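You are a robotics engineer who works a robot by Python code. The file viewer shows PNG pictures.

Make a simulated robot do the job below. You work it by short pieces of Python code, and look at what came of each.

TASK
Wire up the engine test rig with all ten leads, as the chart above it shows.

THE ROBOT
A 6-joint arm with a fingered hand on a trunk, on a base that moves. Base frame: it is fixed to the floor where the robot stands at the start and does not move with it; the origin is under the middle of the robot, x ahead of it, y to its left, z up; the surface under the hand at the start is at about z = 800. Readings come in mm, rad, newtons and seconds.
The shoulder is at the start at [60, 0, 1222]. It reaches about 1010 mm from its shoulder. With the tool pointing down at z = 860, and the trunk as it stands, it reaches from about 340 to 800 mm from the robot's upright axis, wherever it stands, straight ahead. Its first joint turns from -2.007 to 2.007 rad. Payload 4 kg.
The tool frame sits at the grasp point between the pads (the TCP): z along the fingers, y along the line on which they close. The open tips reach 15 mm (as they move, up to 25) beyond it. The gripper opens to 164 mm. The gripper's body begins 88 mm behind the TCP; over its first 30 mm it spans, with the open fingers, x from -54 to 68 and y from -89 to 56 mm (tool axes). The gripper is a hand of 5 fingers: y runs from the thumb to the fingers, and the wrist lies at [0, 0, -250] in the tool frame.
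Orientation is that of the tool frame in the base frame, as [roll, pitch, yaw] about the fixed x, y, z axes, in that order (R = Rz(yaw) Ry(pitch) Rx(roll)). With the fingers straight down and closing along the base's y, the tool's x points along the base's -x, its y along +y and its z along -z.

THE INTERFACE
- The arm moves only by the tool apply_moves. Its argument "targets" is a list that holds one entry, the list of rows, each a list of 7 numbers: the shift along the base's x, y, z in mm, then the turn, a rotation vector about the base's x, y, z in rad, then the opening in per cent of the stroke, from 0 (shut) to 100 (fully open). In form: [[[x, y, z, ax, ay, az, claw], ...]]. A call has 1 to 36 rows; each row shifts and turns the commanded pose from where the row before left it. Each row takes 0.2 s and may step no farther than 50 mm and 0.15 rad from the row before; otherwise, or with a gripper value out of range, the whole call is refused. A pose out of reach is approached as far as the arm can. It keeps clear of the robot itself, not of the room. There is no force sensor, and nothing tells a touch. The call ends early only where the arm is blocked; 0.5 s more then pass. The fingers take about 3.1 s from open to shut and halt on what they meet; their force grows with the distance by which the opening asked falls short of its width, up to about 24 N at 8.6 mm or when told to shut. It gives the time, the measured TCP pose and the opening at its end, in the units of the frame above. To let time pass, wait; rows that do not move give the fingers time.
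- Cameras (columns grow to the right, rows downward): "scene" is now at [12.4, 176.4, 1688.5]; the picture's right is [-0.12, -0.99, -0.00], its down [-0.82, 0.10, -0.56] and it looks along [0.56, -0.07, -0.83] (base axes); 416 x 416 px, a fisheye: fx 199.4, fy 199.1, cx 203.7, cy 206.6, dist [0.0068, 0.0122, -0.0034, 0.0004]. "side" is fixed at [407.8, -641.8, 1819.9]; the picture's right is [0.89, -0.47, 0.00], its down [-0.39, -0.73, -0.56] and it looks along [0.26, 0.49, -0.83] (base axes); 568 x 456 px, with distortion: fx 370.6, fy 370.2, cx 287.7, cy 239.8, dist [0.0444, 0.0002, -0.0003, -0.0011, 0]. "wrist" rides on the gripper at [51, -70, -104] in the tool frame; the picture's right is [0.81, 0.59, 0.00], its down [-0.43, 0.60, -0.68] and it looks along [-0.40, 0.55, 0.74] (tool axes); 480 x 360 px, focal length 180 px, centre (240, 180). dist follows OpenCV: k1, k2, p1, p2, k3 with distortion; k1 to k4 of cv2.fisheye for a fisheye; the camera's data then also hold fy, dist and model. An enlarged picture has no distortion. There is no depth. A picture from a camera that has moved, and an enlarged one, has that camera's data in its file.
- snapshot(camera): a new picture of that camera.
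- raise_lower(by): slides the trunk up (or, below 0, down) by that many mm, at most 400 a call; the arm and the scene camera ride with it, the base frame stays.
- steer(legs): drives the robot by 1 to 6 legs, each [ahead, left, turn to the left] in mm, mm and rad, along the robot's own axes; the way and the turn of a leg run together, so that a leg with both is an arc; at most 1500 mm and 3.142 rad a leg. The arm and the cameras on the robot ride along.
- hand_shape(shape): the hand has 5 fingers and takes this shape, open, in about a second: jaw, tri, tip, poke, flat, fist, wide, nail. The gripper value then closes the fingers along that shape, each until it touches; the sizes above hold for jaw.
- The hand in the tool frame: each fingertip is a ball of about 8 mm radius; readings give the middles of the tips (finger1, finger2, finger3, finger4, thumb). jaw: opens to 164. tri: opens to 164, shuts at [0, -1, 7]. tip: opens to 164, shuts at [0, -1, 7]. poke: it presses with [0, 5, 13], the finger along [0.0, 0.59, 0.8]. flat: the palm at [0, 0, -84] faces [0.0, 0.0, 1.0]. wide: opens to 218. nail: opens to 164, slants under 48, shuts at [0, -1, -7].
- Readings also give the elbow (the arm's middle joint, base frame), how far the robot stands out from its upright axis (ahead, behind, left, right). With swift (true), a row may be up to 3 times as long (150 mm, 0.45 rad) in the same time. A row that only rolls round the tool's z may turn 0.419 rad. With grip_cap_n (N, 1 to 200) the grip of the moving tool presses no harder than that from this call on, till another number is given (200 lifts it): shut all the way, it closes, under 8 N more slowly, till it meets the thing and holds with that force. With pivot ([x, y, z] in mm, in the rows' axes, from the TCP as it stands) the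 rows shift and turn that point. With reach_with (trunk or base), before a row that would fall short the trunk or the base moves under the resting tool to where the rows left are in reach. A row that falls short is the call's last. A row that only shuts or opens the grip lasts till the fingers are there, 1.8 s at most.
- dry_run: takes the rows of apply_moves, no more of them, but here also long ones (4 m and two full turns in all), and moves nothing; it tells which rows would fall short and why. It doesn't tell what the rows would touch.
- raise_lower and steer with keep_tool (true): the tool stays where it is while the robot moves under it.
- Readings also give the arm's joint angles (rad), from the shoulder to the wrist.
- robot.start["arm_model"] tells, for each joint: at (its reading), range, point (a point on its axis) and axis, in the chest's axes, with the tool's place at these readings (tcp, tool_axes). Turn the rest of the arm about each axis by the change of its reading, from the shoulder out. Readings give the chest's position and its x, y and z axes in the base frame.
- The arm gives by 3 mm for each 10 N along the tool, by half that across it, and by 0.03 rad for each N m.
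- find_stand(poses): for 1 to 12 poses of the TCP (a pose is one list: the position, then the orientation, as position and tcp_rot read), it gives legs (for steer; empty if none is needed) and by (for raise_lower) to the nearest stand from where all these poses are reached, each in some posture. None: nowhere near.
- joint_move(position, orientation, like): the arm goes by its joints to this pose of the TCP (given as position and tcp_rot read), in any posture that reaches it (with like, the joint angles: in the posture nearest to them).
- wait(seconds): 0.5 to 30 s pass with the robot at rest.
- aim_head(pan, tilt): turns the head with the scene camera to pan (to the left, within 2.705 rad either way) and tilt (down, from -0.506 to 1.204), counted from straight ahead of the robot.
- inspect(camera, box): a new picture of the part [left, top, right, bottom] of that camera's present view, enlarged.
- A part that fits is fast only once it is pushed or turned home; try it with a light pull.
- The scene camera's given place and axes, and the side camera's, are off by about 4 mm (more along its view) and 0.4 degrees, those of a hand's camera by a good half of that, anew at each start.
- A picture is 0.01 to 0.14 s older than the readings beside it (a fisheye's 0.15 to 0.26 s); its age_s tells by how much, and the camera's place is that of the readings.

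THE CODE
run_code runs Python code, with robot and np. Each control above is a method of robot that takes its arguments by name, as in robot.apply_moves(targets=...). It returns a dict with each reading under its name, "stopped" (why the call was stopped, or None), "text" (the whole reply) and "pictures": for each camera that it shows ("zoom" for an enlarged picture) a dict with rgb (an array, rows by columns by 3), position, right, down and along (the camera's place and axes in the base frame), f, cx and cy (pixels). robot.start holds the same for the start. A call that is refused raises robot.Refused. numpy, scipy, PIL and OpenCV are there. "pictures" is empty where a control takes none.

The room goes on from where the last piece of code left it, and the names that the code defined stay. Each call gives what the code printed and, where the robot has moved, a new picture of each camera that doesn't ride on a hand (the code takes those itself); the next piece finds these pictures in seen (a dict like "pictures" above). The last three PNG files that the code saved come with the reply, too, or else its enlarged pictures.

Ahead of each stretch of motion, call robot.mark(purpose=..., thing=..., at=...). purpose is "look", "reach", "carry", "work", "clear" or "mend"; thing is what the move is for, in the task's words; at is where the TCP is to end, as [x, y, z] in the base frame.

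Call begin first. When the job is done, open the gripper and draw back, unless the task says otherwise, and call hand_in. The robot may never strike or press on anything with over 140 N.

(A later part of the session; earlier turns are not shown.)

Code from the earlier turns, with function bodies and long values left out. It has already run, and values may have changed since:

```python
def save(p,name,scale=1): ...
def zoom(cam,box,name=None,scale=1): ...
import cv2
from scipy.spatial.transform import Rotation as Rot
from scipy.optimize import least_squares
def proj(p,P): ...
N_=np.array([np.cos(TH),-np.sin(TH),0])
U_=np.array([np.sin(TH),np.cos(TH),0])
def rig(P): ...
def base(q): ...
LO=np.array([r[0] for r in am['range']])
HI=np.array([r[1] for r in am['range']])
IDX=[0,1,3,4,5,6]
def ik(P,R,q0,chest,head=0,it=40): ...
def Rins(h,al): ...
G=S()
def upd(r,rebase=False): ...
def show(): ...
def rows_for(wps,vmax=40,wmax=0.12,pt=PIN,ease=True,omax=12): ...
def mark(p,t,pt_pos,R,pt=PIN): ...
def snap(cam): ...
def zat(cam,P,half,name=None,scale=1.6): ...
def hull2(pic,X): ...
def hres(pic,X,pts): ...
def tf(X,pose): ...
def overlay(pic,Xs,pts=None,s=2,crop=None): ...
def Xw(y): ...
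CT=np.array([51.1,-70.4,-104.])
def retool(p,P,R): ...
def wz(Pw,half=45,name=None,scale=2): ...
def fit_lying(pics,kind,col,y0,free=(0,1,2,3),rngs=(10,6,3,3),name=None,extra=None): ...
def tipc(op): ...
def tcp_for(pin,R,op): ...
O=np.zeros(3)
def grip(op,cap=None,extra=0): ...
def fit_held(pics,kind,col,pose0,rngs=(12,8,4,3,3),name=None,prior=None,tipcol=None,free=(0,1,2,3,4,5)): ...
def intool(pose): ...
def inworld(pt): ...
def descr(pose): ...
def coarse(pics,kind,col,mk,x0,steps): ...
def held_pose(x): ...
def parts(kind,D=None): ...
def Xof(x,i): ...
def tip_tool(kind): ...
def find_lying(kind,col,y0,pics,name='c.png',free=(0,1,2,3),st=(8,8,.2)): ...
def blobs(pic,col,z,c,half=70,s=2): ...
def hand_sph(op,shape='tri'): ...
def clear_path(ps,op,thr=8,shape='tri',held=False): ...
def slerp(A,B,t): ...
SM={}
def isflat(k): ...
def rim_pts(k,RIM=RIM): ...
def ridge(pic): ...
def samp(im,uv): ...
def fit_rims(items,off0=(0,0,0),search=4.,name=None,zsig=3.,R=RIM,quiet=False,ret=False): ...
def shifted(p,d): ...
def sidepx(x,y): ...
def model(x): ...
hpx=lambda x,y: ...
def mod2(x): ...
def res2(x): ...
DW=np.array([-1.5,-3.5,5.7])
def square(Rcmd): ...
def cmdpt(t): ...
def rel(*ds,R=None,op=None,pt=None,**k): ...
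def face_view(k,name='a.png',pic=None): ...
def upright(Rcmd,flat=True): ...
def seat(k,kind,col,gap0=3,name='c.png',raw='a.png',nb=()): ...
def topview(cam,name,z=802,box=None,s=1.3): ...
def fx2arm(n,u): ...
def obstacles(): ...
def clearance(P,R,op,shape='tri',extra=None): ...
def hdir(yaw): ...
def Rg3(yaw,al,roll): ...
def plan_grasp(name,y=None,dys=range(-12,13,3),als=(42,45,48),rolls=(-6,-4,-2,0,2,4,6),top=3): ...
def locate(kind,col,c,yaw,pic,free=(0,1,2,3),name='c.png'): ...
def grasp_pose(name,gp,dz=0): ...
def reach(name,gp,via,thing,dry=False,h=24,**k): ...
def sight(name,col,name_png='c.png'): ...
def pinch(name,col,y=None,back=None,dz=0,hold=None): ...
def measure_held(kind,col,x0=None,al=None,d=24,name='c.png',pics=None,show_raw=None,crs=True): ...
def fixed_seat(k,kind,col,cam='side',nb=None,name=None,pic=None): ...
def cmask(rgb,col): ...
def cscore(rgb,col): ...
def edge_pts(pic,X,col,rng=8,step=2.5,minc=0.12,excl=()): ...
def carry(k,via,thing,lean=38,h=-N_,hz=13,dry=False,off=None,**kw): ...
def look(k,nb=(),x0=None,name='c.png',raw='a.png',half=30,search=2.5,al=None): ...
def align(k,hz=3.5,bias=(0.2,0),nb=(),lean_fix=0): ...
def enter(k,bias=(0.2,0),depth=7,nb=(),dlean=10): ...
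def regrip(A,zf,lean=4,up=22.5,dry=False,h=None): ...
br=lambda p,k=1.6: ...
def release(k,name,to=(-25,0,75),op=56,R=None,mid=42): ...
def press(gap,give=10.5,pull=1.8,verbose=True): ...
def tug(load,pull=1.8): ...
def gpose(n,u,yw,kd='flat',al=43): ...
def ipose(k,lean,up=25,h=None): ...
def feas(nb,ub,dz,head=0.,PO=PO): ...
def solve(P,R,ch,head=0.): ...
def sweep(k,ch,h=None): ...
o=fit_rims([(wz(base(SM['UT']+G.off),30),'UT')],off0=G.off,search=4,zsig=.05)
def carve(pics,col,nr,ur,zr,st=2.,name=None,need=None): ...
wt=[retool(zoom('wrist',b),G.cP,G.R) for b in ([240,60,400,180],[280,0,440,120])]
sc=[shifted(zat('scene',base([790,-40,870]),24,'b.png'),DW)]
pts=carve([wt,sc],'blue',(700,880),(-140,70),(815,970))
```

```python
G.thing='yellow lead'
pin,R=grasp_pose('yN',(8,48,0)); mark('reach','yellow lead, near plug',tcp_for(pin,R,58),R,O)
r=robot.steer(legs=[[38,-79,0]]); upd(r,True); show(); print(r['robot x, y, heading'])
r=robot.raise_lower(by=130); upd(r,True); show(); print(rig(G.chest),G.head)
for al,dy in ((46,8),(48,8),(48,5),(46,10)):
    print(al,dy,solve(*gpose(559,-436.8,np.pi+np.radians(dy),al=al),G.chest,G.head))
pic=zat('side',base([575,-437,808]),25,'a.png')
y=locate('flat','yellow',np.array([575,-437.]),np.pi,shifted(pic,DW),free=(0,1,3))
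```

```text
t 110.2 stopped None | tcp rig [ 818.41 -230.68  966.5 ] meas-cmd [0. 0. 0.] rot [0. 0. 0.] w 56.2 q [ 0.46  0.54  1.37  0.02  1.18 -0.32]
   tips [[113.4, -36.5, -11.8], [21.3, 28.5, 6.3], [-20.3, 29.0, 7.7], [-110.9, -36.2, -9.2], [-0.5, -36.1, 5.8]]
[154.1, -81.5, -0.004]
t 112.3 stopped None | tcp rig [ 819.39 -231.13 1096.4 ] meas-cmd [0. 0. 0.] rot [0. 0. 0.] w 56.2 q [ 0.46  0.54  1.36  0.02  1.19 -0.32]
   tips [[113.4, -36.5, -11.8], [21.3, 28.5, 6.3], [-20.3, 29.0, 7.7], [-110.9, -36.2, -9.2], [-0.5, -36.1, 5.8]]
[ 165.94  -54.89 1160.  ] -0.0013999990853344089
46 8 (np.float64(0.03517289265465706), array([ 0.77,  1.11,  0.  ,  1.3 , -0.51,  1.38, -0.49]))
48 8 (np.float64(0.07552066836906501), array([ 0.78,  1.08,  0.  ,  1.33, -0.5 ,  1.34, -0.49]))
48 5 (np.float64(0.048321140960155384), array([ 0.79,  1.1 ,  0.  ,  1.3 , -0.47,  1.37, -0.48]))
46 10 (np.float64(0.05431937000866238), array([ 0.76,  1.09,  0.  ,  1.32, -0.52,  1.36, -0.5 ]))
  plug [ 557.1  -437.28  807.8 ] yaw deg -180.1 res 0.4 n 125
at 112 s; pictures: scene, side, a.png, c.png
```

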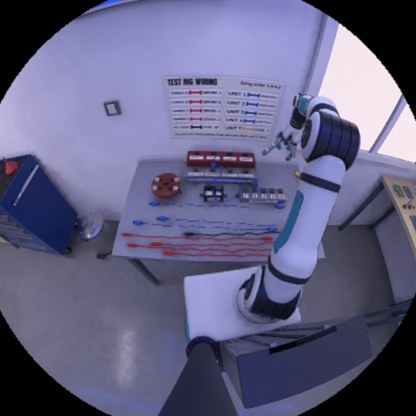

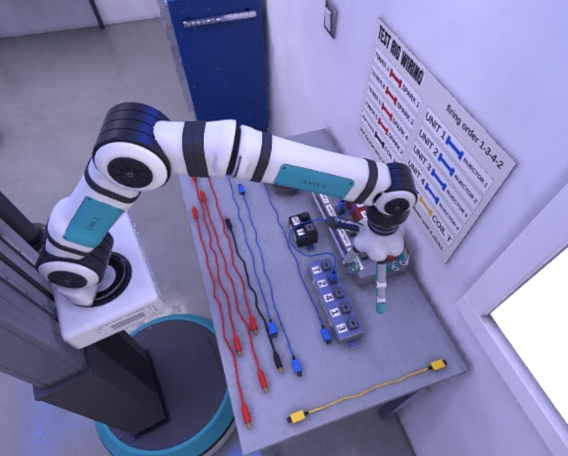

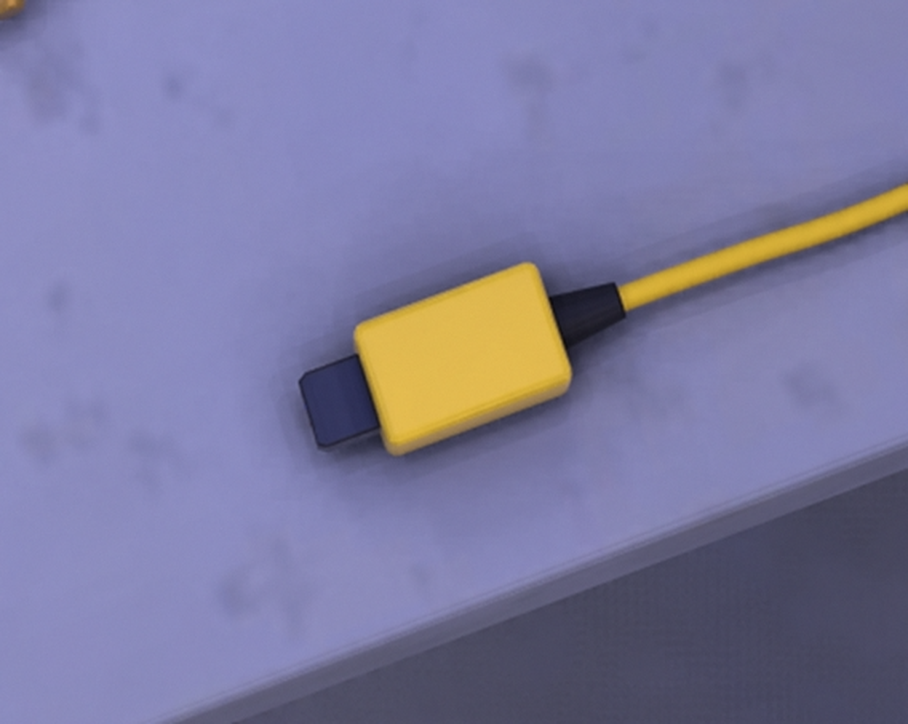

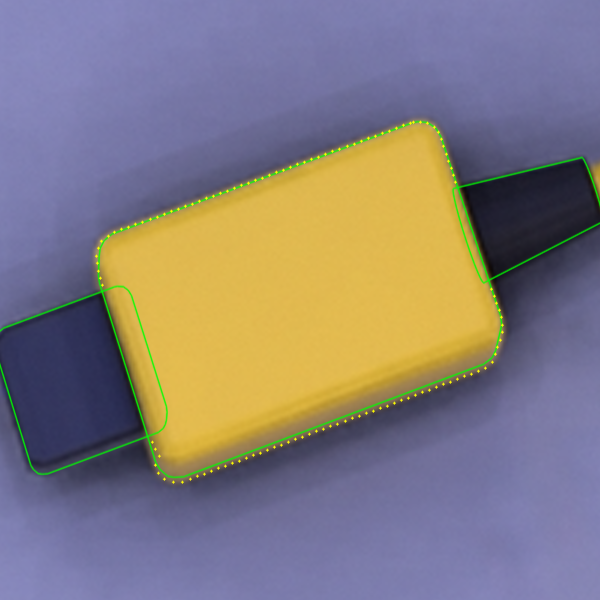

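```python
G.lying['yN']=(557.5,-437.3,np.pi,'flat')
reach('yN',(7,48,0),[((700,-365,985),.5),((615,-428,880),.92)],'yellow lead, near plug',vmax=45,wmax=.13)
y=sight('yN','yellow')
```

```text
PROBLEM [ 0.75  1.03  1.26 -0.43  1.41 -0.52] 0.0038110322133364754
  rows 11 q end [ 0.79  1.03  1.35 -0.49  1.37 -0.51] min|J6| 1.21 max step 0.09
  near: {}
  PROBLEM [ 0.75  1.03  1.26 -0.43  1.41 -0.52] 0.0038110322133364754
  rows 11 q end [ 0.79  1.03  1.35 -0.49  1.37 -0.51] min|J6| 1.21 max step 0.09
t 115.5 stopped None | tcp rig [ 563.5  -438.02  857.9 ] meas-cmd [-2.07  1.42  0.67] rot [-0.8 -1.6  4.7] w 57.9 q [ 0.79  1.02  1.37 -0.49  1.36 -0.5 ]
   tips [[113.4, -36.5, -11.8], [21.3, 28.5, 6.3], [-21.5, 30.6, 7.3], [-110.9, -36.2, -9.2], [-0.2, -36.8, 6.5]]
  plug [ 561.79 -435.2   809.2 ] yaw deg 179.6 res 0.21 n 102
at 116 s; pictures: scene, side, a.png, c.png
```

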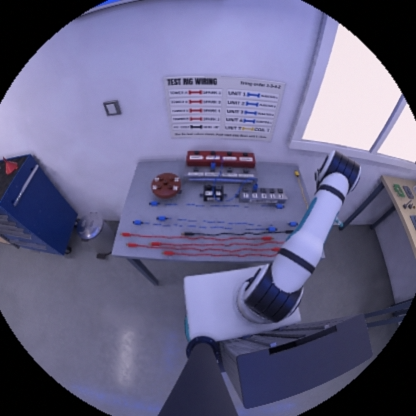

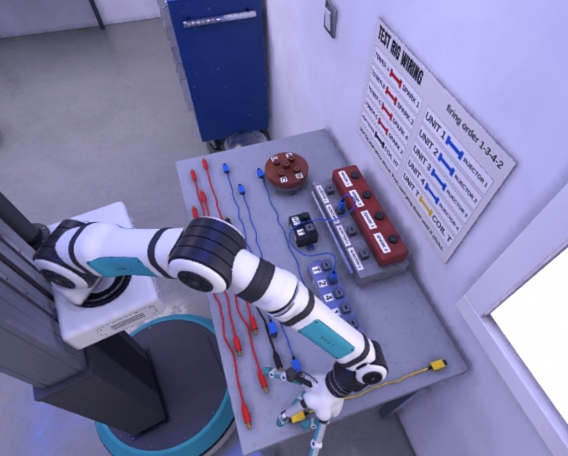

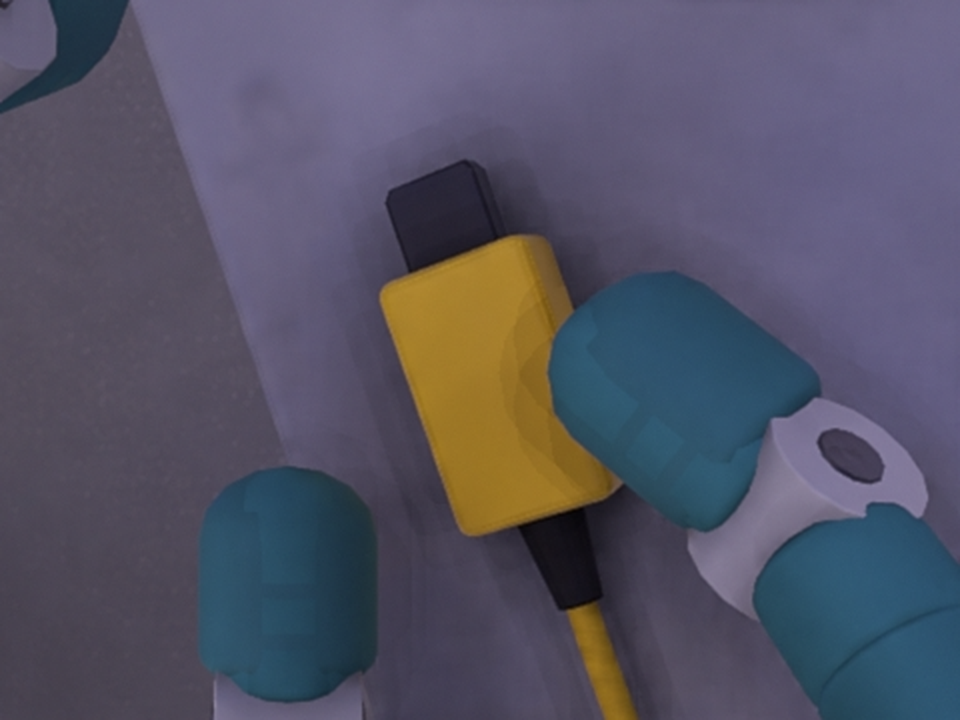

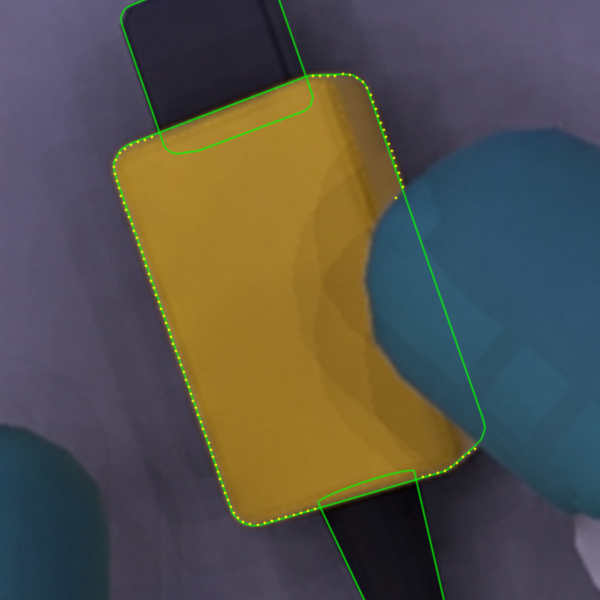

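```python
def check(ps,verbose=True):
    q=G.q.copy(); qs=[]; G.problem=False
    for P,R in ps:
        q,e=ik(P,R,q,G.chest,G.head); qs.append(q[IDX].copy())
        if e>1 or (q<LO-1e-6).any() or (q>HI+1e-6).any(): print('  PROBLEM',q[IDX],e); G.problem=True
    qs=np.array(qs); d=np.abs(np.diff(np.vstack([G.q[IDX],qs]),axis=0)).max()
    if verbose: print('  rows',len(ps),'q end',qs[-1],'min|J6|',np.abs(qs[:,4]).min().round(2),'max step',d.round(2))
    return qs
def go(wps,cap=None,dry=False,force=False,**k):
    rows,ps=rows_for(wps,**k); G.qs=check(ps,verbose=dry or len(ps)>9)
    if dry: return ps
    if G.problem and not force: raise RuntimeError('path out of range')
    for i in range(0,len(rows),36):
        kw={} if cap is None else {'grip_cap_n':cap}
        r=robot.apply_moves(targets=[[list(map(float,x)) for x in rows[i:i+36]]],**kw)
        G.cP,G.cR=ps[min(i+35,len(ps)-1)]; G.open=rows[min(i+35,len(ps)-1)][6]*1.64; upd(r)
        if r['stopped']: print('STOPPED',r['text']); show(); raise RuntimeError('stopped')
    show(); return r
pose=pinch('yN','yellow',back=24.5)
```

```text
near: {'f3-table': (1.4, 0), 'f2-table': (1.4, 0)}
t 117.9 stopped None | tcp rig [ 573.14 -436.21  829.7 ] meas-cmd [-0.18  0.66 -0.57] rot [1.7 2.8 5.3] w 35.8 q [ 0.78  1.09  1.31 -0.48  1.36 -0.49]
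   tips [[106.3, -35.1, -4.9], [16.8, 23.7, 7.7], [-18.2, 23.2, 7.3], [-106.5, -35.0, -5.9], [-0.1, -25.0, 6.3]]
  held: face [ 2.73  4.81 25.03] alpha,lean,roll [47.93  5.28 -2.06] | pinch behind face 25.8 off axis [-1.04 -0.56  0.  ] (np.float64(0.17), 246)
at 118 s; pictures: scene, side, a.png, c.png
```

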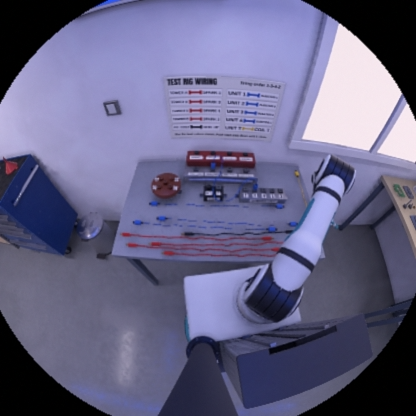

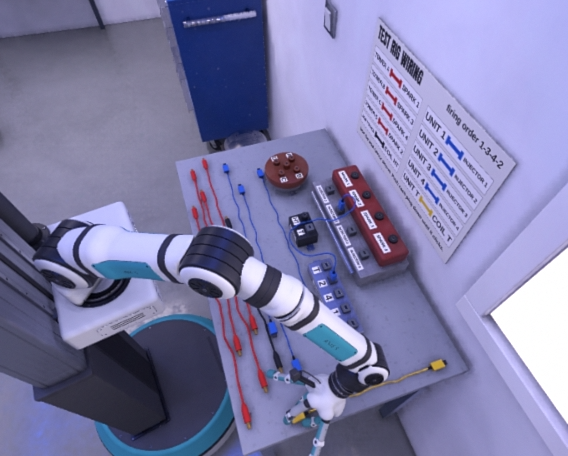

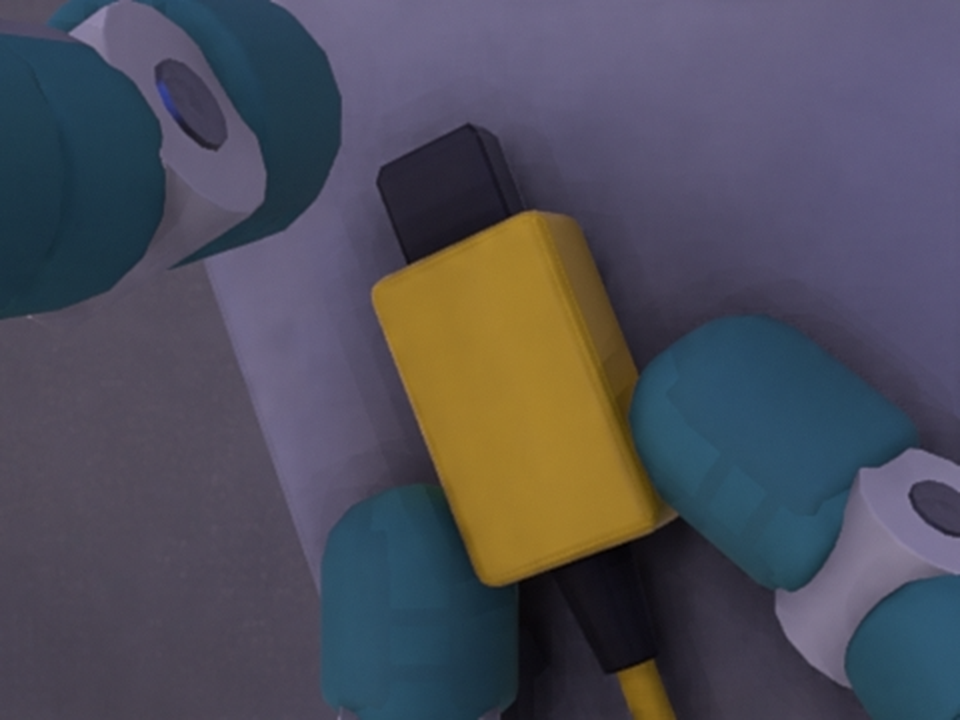

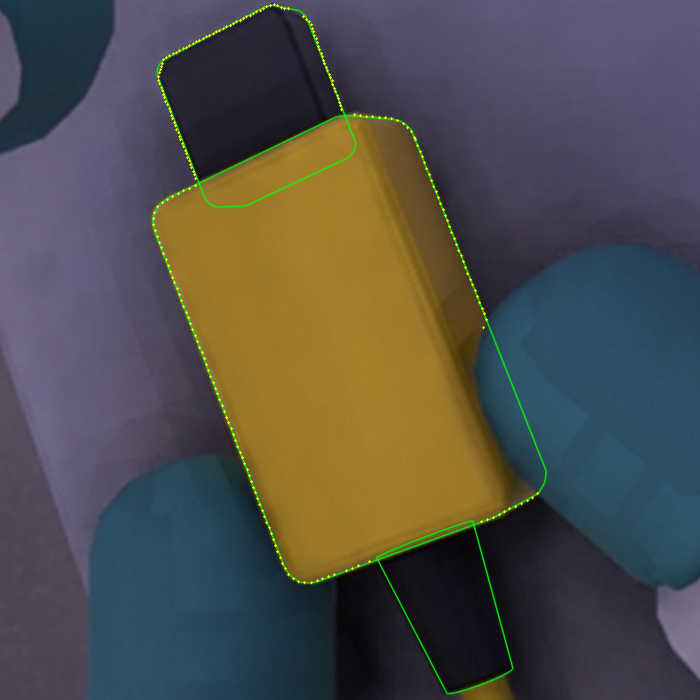

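```python
for dz in (130,60,0,-60,-100,-140):
    ch=base([165.9,-54.9,1034+dz]); print(dz)
    for k in ('UT','CT','U4','I1'):
        o=[solve(*ipose(k,l,up),ch) for l,up in ((44,110),(44,55),(36,35),(20,28),(4,25),(6,100))]
        print('   ',k,[(round(float(q[4]),1),round(float(q[5]),2)) for m,q in o],round(min(m for m,q in o),2))
print(rig(G.r['elbow']))
```

```text
130
    UT [(-0.2, -0.26), (-0.2, -0.39), (-0.2, -0.2), (0.1, 0.24), (0.0, 0.66), (0.0, 0.74)] 0.29
    CT [(-2.4, 0.26), (-2.6, 0.37), (-2.3, 0.2), (-0.3, 0.29), (-0.0, 0.69), (-0.0, 0.78)] 0.17
    U4 [(2.3, 0.3), (2.5, 0.39), (2.2, 0.23), (0.3, 0.29), (0.0, 0.68), (0.0, 0.77)] 0.2
    I1 [(-1.3, 0.3), (-1.6, 0.29), (-0.9, 0.28), (-0.2, 0.6), (-0.0, 1.04), (-0.0, 1.1)] 0.31
60
    UT [(-0.7, -0.09), (-0.3, -0.22), (-0.9, -0.06), (0.1, 0.38), (0.0, 0.78), (0.0, 0.89)] 0.29
    CT [(-1.6, 0.19), (-2.3, 0.24), (-1.4, 0.15), (-0.2, 0.43), (-0.0, 0.82), (-0.0, 0.92)] 0.33
    U4 [(1.7, 0.22), (2.2, 0.28), (1.5, 0.18), (0.2, 0.42), (0.0, 0.81), (0.0, 0.91)] 0.36
    I1 [(-0.9, 0.36), (-1.2, 0.31), (-0.7, 0.37), (-0.2, 0.72), (-0.0, 1.15), (-0.0, 1.24)] 0.18
0
    UT [(0.6, 0.11), (-0.8, -0.08), (0.4, 0.12), (0.0, 0.52), (0.0, 0.9), (0.0, 1.02)] 0.31
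    CT [(-0.9, 0.23), (-1.6, 0.18), (-0.7, 0.22), (-0.1, 0.56), (-0.0, 0.94), (-0.0, 1.05)] 0.35
    U4 [(1.1, 0.25), (1.6, 0.22), (0.9, 0.23), (0.2, 0.55), (0.0, 0.93), (0.0, 1.04)] 0.37
    I1 [(-0.7, 0.44), (-0.9, 0.36), (-0.5, 0.46), (-0.2, 0.82), (-0.0, 1.27), (-0.0, 1.37)] 0.04
-60
    UT [(0.2, 0.26), (0.5, 0.12), (0.2, 0.27), (0.0, 0.65), (0.0, 1.03), (0.0, 1.15)] 0.26
    CT [(-0.6, 0.35), (-0.9, 0.24), (-0.4, 0.35), (-0.1, 0.7), (-0.0, 1.07), (-0.0, 1.19)] 0.22
    U4 [(0.7, 0.36), (1.0, 0.26), (0.5, 0.34), (0.1, 0.68), (0.0, 1.05), (0.0, 1.17)] 0.24
    I1 [(-0.6, 0.54), (-0.7, 0.45), (-0.4, 0.57), (-0.1, 0.94), (-0.0, 1.4), (-0.0, 1.54)] -0.12
-100
    UT [(0.2, 0.36), (0.3, 0.22), (0.1, 0.37), (0.0, 0.75), (0.0, 1.12), (0.0, 1.24)] 0.17
    CT [(-0.4, 0.44), (-0.6, 0.32), (-0.3, 0.44), (-0.1, 0.79), (-0.0, 1.16), (-0.0, 1.28)] 0.13
    U4 [(0.5, 0.44), (0.8, 0.33), (0.4, 0.43), (0.1, 0.77), (0.0, 1.14), (0.0, 1.26)] 0.15
    I1 [(-0.5, 0.62), (-0.6, 0.52), (-0.4, 0.65), (-0.1, 1.03), (-0.0, 1.5), (-0.0, 1.71)] -0.3
-140
    UT [(0.1, 0.46), (0.2, 0.32), (0.1, 0.47), (0.0, 0.84), (0.0, 1.21), (0.0, 1.34)] 0.07
    CT [(-0.4, 0.54), (-0.5, 0.41), (-0.3, 0.54), (-0.1, 0.89), (-0.0, 1.25), (-0.0, 1.38)] 0.03
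    U4 [(0.5, 0.53), (0.6, 0.41), (0.4, 0.52), (0.1, 0.87), (0.0, 1.23), (0.0, 1.36)] 0.06
    I1 [(-0.5, 0.7), (-0.5, 0.59), (-0.4, 0.73), (-0.1, 1.12), (-0.0, 1.64), (-0.0, 1.97)] -0.23
[ 492.56 -239.38 1289.8 ]
at 118 s; pictures: none, as the robot has not moved
```

```python
G.thing='yellow lead into UNIT T'; tt=tip_tool('flat'); t0=G.cP+G.cR@tt; Rm=Rins(-N_,8); op=G.open
wp=[(t0+[0,0,22],slerp(G.cR,Rm,.1),op),(base([615,-375,880]),slerp(G.cR,Rm,.6),op),(base([690,-295,920]),Rm,op)]
ps=go(wp,pt=tt,dry=True); G.target=None; clear_path(ps[1:],op,held=True)
mark('carry',G.thing,base(SM['UT']+DW),Rins(-N_,44),tt); go(wp,pt=tt)
cP,cR=G.cP.copy(),G.cR.copy(); P0_=G.P.copy()
r=robot.raise_lower(by=-200,keep_tool=True); upd(r); show(); print(rig(G.chest),rig(G.P-P0_))
pose=measure_held('flat','yellow',x0=G.hx); topview('side','a.png');
```

```text
rows 9 q end [ 0.68  0.45  1.92  0.12  0.66 -0.62] min|J6| 0.66 max step 0.1
  near: {}
t 121.0 stopped None | tcp rig [ 689.94 -297.36  952.1 ] meas-cmd [ 1.23  1.37 -0.35] rot [ 0.   4.  -1.1] w 35.8 q [ 0.68  0.45  1.92  0.11  0.66 -0.61]
   tips [[112.8, -35.9, -11.6], [16.1, 21.3, 7.1], [-16.1, 21.2, 6.5], [-112.9, -37.0, -11.3], [0.2, -25.9, 6.2]]
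t 124.5 stopped None | tcp rig [ 687.06 -297.71  953.7 ] meas-cmd [-1.66  1.02  1.25] rot [ 0.   2.  -1.1] w 36.1 q [ 0.68  0.19  1.73  0.08  1.11 -0.56]
   tips [[112.8, -35.9, -11.6], [15.3, 21.6, 6.6], [-16.1, 21.2, 6.5], [-112.9, -37.0, -11.3], [0.2, -25.9, 6.2]]
[165.37 -54.48 963.1 ] [-2.88 -0.35  1.6 ]
  held: face [ 1.8  -1.49 20.  ] alpha,lean,roll [59.63  2.84 -1.45] | pinch behind face 26.6 off axis [-0.88 -0.05 -0.  ] (np.float64(0.26), 255)
at 125 s; pictures: scene, side, c.png, a.png
```

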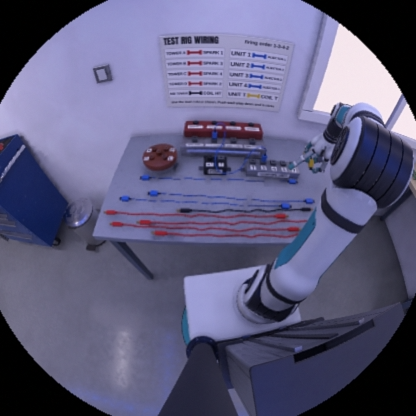

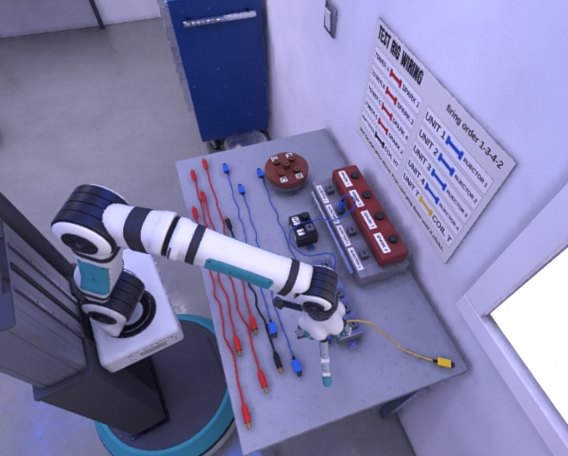

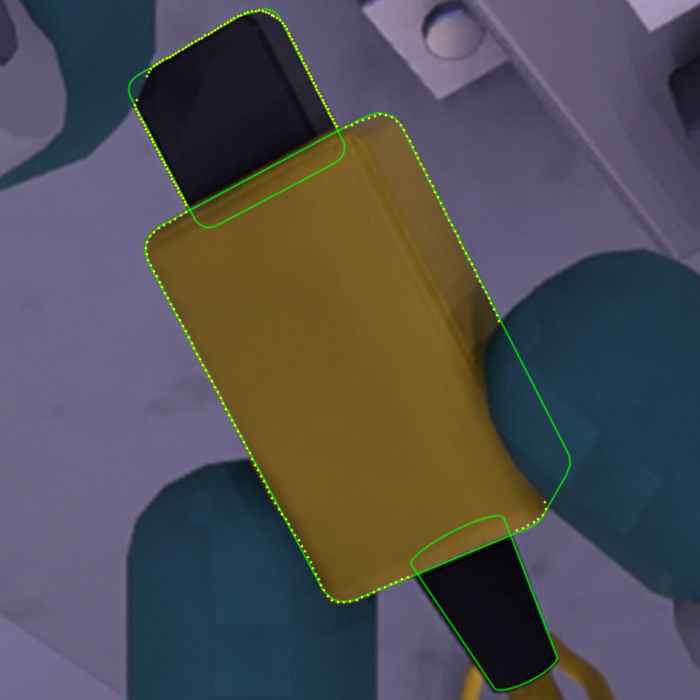

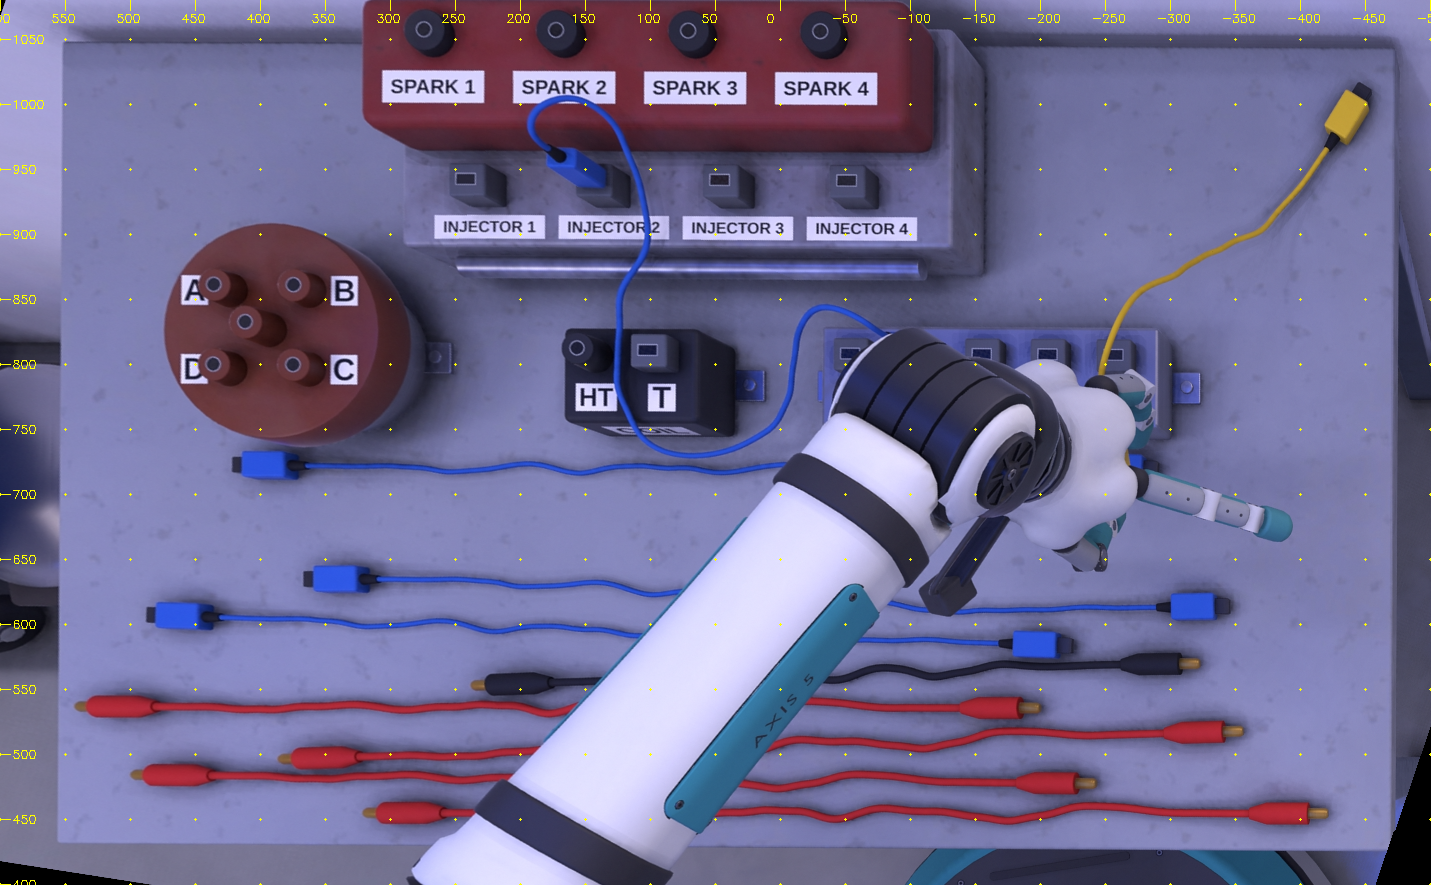

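```python
def carry2(k,via,lean=40,h=None,hz=13,dry=False,off=None,lift=0,**kw):
    h=-N_ if h is None else h; kd=G.kind; tt=tip_tool(kd); Ri=Rins(h,lean); off=np.array(DW if off is None else off,float); G.off=off.copy(); G.h=h
    if kd=='flat':
        x=Ri@G.held[1][:,0]; Ri=Rot.from_rotvec(np.cross(x,U_*np.sign(x@U_))).as_matrix()@Ri
    t0=G.cP+G.cR@tt; tg=base(SM[k]+off+[0,0,hz]); op=G.open; G.target=None
    wp=([(t0+[0,0,lift],slerp(G.cR,Ri,.03),op)] if lift else [])+[(base(p),slerp(G.cR,Ri,s),op) for p,s in via]+[(tg,Ri,op)]
    ps=go(wp,pt=tt,dry=True,**kw); clear_path(ps[1:],op,held=True)
    if dry: return ps
    mark('carry',G.thing,base(SM[k]+off),Ri,tt); go(wp,pt=tt,**kw)
via=[((745,-215,942),.5),((768,-130,950),.9),((762,-85,925),1),((760,-81,880),1)]
ps=carry2('UT',via,lean=46,off=(-1.5,-4.5,6.6),hz=14,dry=True,vmax=32)
```

```text
rows 12 q end [ 0.22  0.05  2.27  0.04  0.02 -0.11] min|J6| 0.02 max step 0.18
  near: {}
at 125 s; pictures: none, as the robot has not moved
```

```python
via=[((738,-215,942),.3),((758,-130,950),.55),((755,-85,925),.65),((755,-81,880),.75)]
ps=carry2('UT',via,lean=40,off=(-1.5,-4.5,6.6),hz=14,dry=True,vmax=32); print(G.qs)
if not G.problem and np.abs(G.qs[:,4]).min()>.1:
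    carry2('UT',via,lean=40,off=(-1.5,-4.5,6.6),hz=14,vmax=32)
    look('UT',search=5); save(snap('wrist'),'d.png',2)
```

```text
rows 12 q end [ 0.22  0.07  2.19 -0.04  0.18 -0.04] min|J6| 0.18 max step 0.15
  near: {}
[[ 0.66  0.19  1.73  0.09  1.08 -0.55]
 [ 0.62  0.17  1.75  0.1   1.04 -0.51]
 [ 0.57  0.14  1.77  0.11  0.99 -0.46]
 [ 0.51  0.11  1.81  0.12  0.93 -0.42]
 [ 0.45  0.08  1.85  0.11  0.86 -0.36]
 [ 0.38  0.04  1.9   0.09  0.8  -0.29]
 [ 0.32 -0.    1.96  0.06  0.73 -0.21]
 [ 0.24 -0.02  2.03  0.02  0.64 -0.11]
 [ 0.23 -0.01  2.11  0.01  0.51 -0.09]
 [ 0.22  0.    2.19 -0.    0.37 -0.08]
 [ 0.22  0.04  2.2  -0.02  0.24 -0.06]
 [ 0.22  0.07  2.19 -0.04  0.18 -0.04]]
  rows 12 q end [ 0.22  0.07  2.19 -0.04  0.18 -0.04] min|J6| 0.18 max step 0.15
  near: {}
  rows 12 q end [ 0.22  0.07  2.19 -0.04  0.18 -0.04] min|J6| 0.18 max step 0.15
t 127.6 stopped None | tcp rig [782.95 -77.92 895.1 ] meas-cmd [-2.08  3.85  0.58] rot [-0.8  0.7  2. ] w 36.5 q [ 0.21  0.07  2.2  -0.07  0.18 -0.01]
   tips [[112.8, -35.9, -11.6], [16.6, 20.5, 6.3], [-15.4, 20.6, 7.1], [-112.9, -37.0, -11.3], [0.2, -25.9, 6.2]]
  held: face [ 2.86 -1.43 19.73] alpha,lean,roll [59.13  3.9  -0.01] | pinch behind face 25.6 off axis [-0.51  0.09  0.  ] (np.float64(0.19), 257)
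  rims: shift [ 1.31 -6.48  6.66] res 0.06 [('UT', 29)]
  own rim [0. 0. 0.] tip - hole [-2.86  3.24 14.09] tilt n,u deg [-19.11   0.96] width axis [0.03 1.   0.01]
at 128 s; pictures: scene, side, a.png, b.png, d.png
```

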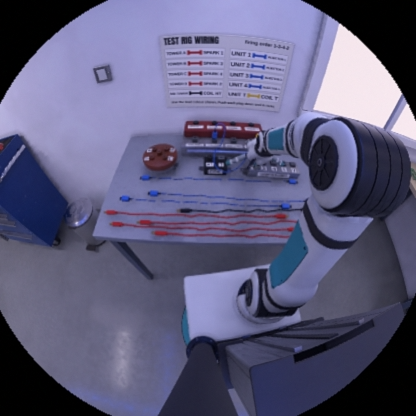

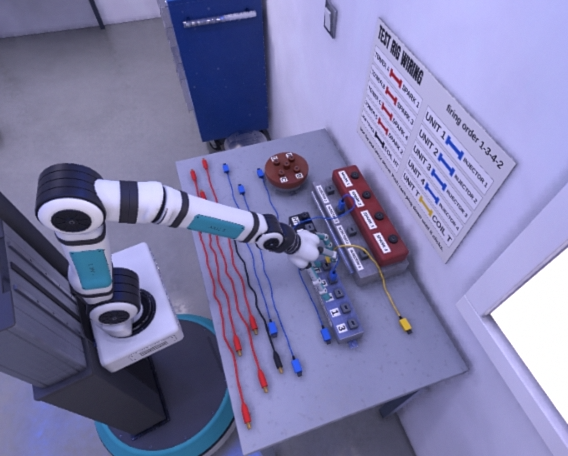

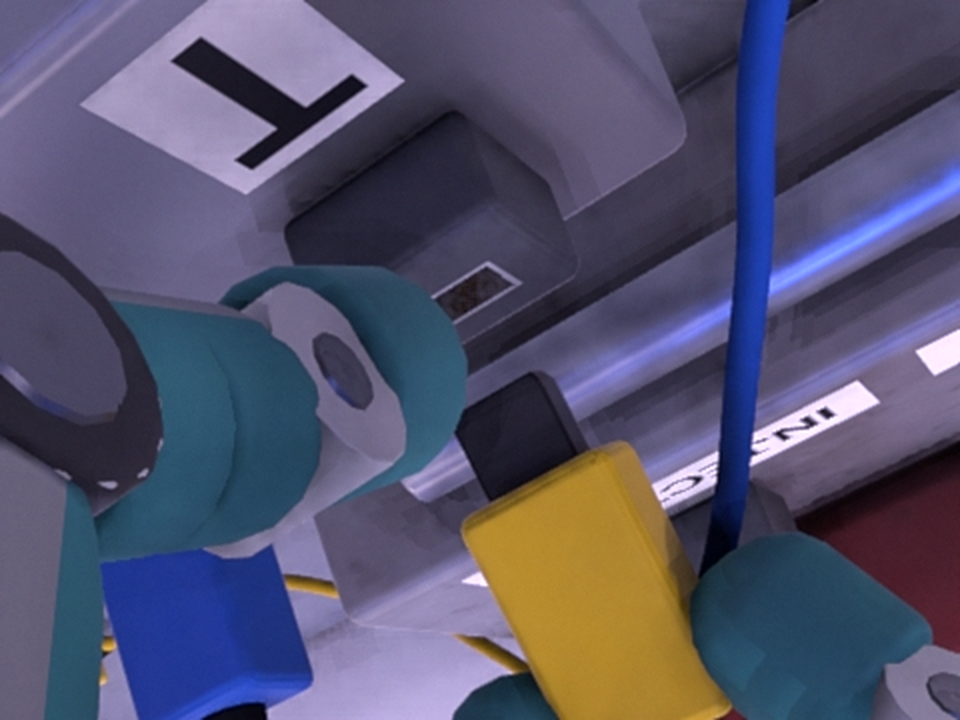

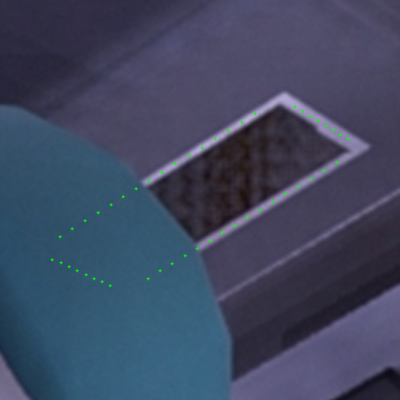

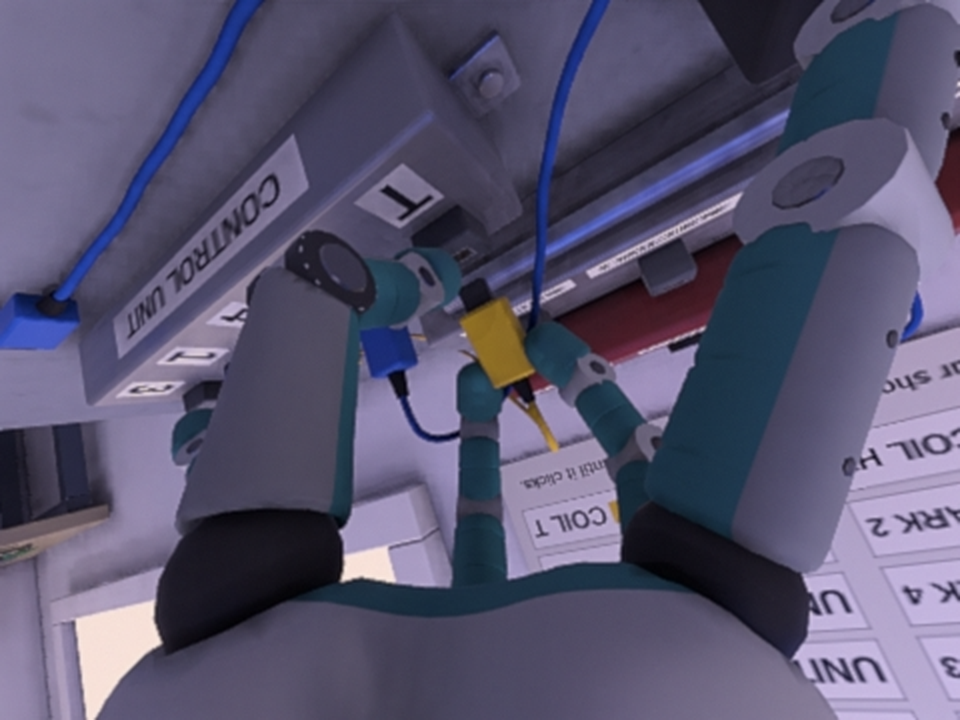

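```python
pose=align('UT',hz=4.2,bias=(0.3,0))
zat('side',base(SM['UT']+[0,0,8]),12,'d.png'); zat('scene',base(SM['UT']+[0,0,8]),12,'e.png');
```

```text
t 128.9 stopped None | tcp rig [787.17 -84.24 885.7 ] meas-cmd [-1.07  0.76  1.06] rot [-1.5  2.6 -1.4] w 35.6 q [ 0.23  0.09  2.19  0.06  0.16 -0.17]
   tips [[112.8, -35.9, -11.6], [15.6, 20.2, 6.3], [-15.4, 20.6, 7.1], [-112.9, -37.0, -11.3], [0.2, -25.9, 6.2]]
  held: face [ 2.11 -1.93 19.58] alpha,lean,roll [60.78  3.06 -1.08] | pinch behind face 25.8 off axis [-0.62 -0.35 -0.  ] (np.float64(0.2), 240)
  rims: shift [-0.39 -4.44  6.65] res 0.12 [('UT', 34)]
  own rim [0. 0. 0.] tip - hole [ 1.2  -3.01  4.14] tilt n,u deg [-20.88  -0.8 ] width axis [-0.02  1.   -0.01]
at 129 s; pictures: scene, side, b.png, d.png, e.png
```

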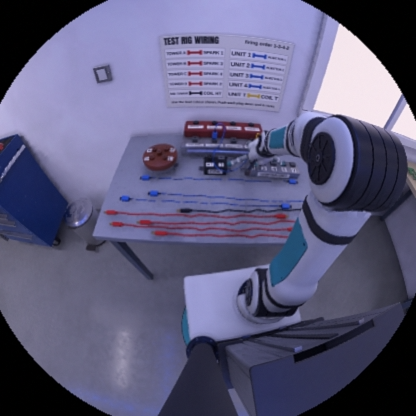

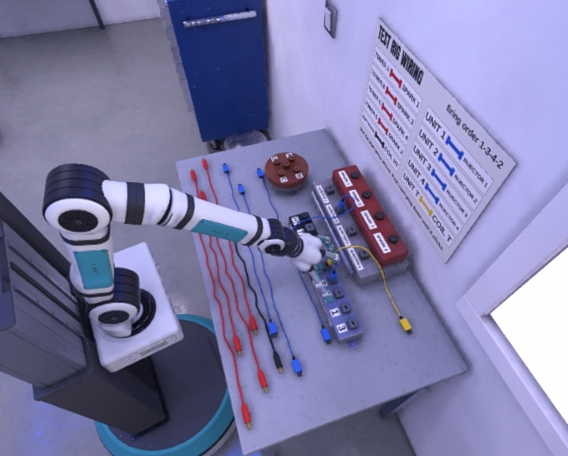

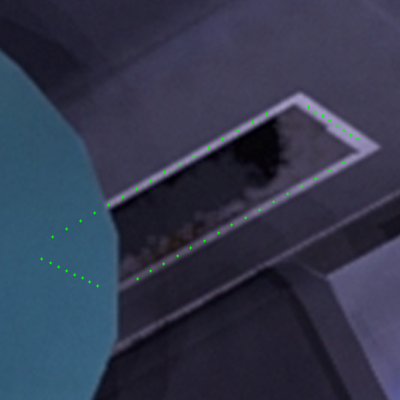

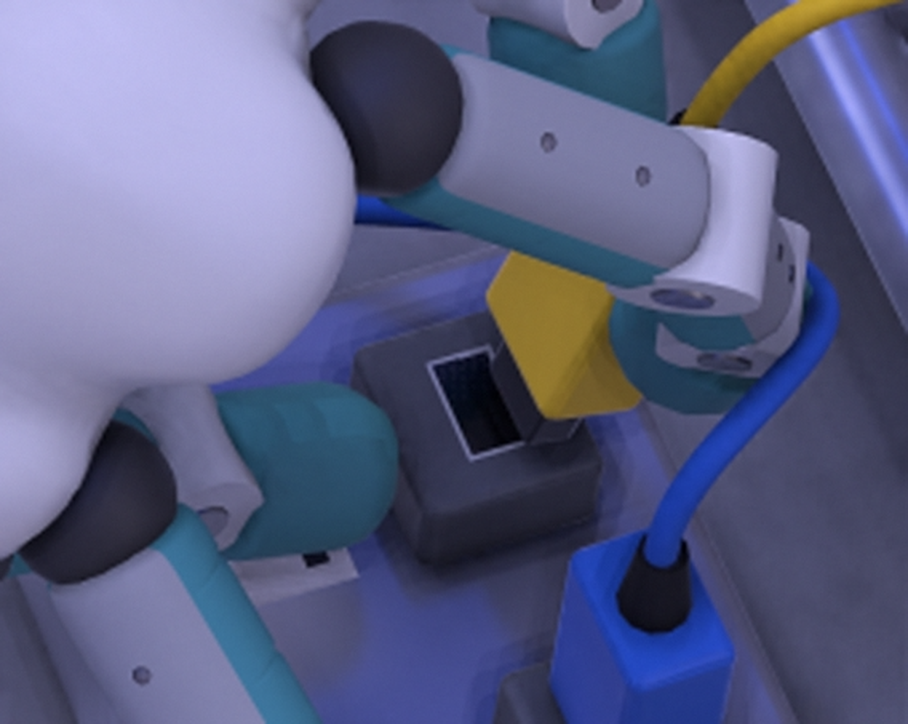

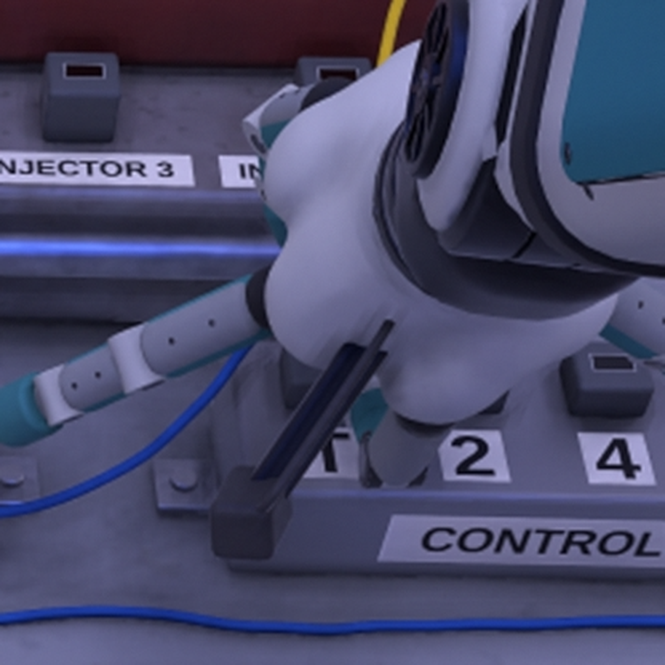

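```python
def side_check(k,cam='side',name='d.png',fit=True):
    """the held plug as the wrist sees it, laid over a fixed camera's view; solves the error along the wrist's ray"""
    pic=zat(cam,base(SM[k]+[0,0,15]),38 if cam=='side' else 33)
    o=fit_rims([(pic,k)],zsig=.05,quiet=True,search=2); PT=parts(G.kind)
    d=base(G.hole)-(G.cP+G.R@CT); d=d/abs(d[2])*-1     # along the wrist ray, per mm of height
    mk=lambda w:(G.pose[0]-base(G.hole)+base(SM[k]+o)-d*w[0],G.pose[1]); w=np.array([0.])
    if fit:
        for rg in (10,5,3):
            M={j:tf(v,mk(w)) for j,v in PT.items()}; e=edge_pts(pic,M['body'],G.col,rng=rg,excl=[M[j] for j in M if j!='body'],step=1.5)
            if len(e)<8: print('  no edges'); w=np.array([0.]); break
            s=least_squares(lambda w:hres(pic,tf(PT['body'],mk(w)),e),w,loss='cauchy',f_scale=.5); w=s.x
    corr=rig(d*w[0]); print('  fixed rim',o,'hole correction',corr,'n',len(e) if fit else 0)
    im=overlay(pic,[tf(v,mk(w)) for v in PT.values()],e if fit else None,4,None)
    for v in PT.values(): cv2.polylines(im,[np.round(hull2(pic,tf(v,mk([0])))[0]*4).astype(np.int32)],True,(255,0,0),1)
    for x in proj(pic,base(SM[k]+o+rim_pts(k)[0])): cv2.circle(im,tuple(np.round(x*4-.5).astype(int).tolist()),1,(0,255,255),-1)
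    c=proj(pic,base(SM[k]+[0,0,15]))*4; save(cv2.getRectSubPix(im,(600,600),(float(c[0]),float(c[1]))),name,1.4); return corr
corr=side_check('UT'); pose=look('UT')
```

```text
fixed rim [ 0.21 -0.29  0.  ] hole correction [-2.25  0.83  1.09] n 26
  held: face [ 2.14 -1.98 19.49] alpha,lean,roll [60.91  3.15 -0.81] | pinch behind face 25.8 off axis [-0.62 -0.3  -0.  ] (np.float64(0.17), 240)
  rims: shift [-0.36 -4.46  6.63] res 0.13 [('UT', 34)]
  own rim [0. 0. 0.] tip - hole [ 1.05 -2.94  4.21] tilt n,u deg [-21.01  -0.72] width axis [-0.01  1.   -0.01]
at 129 s; pictures: c.png, a.png, b.png
```

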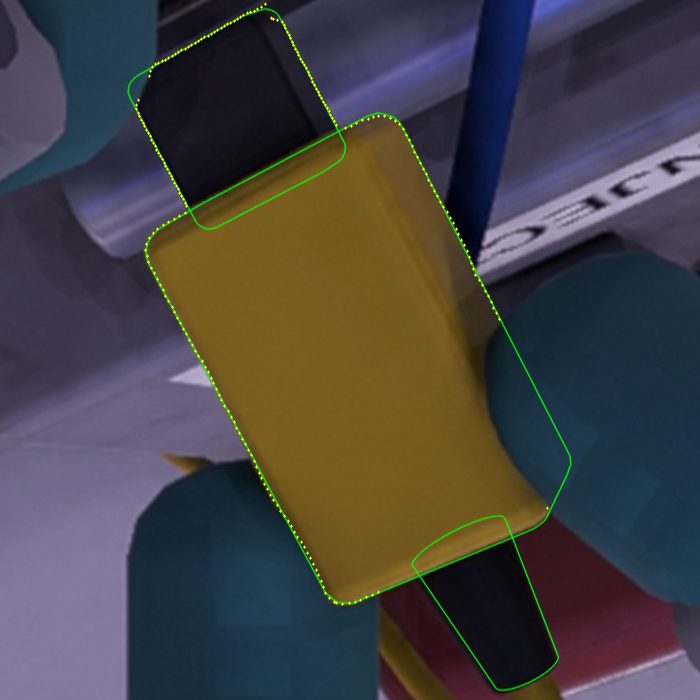

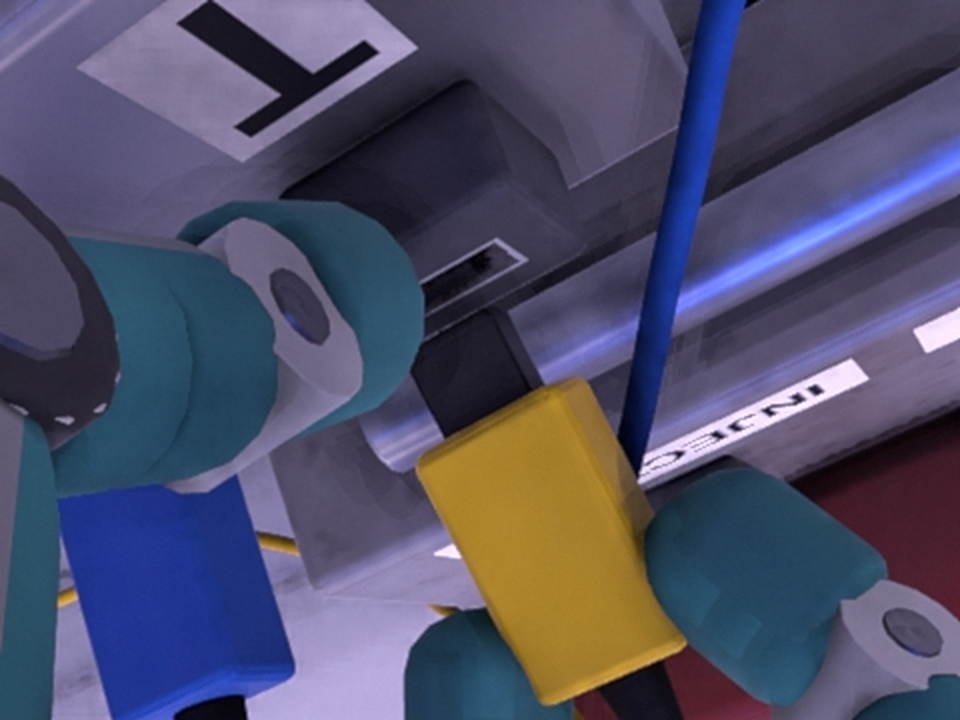

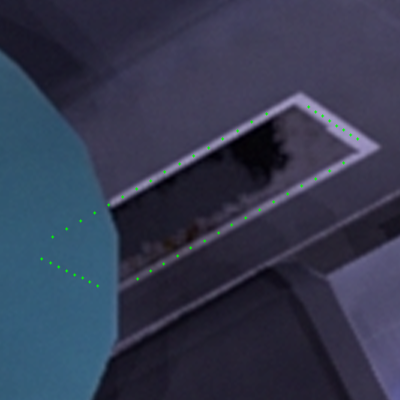

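View d.png

```text
The path d.png is not an absolute path, it should start with `/`. Maybe you meant /d.png?
```

```python
corr=side_check('UT'); import os; print(os.getcwd())
```

```text
fixed rim [ 0.21 -0.28  0.  ] hole correction [-2.36  0.87  1.15] n 26
/workdir/runs/start0
at 129 s; pictures: d.png
```

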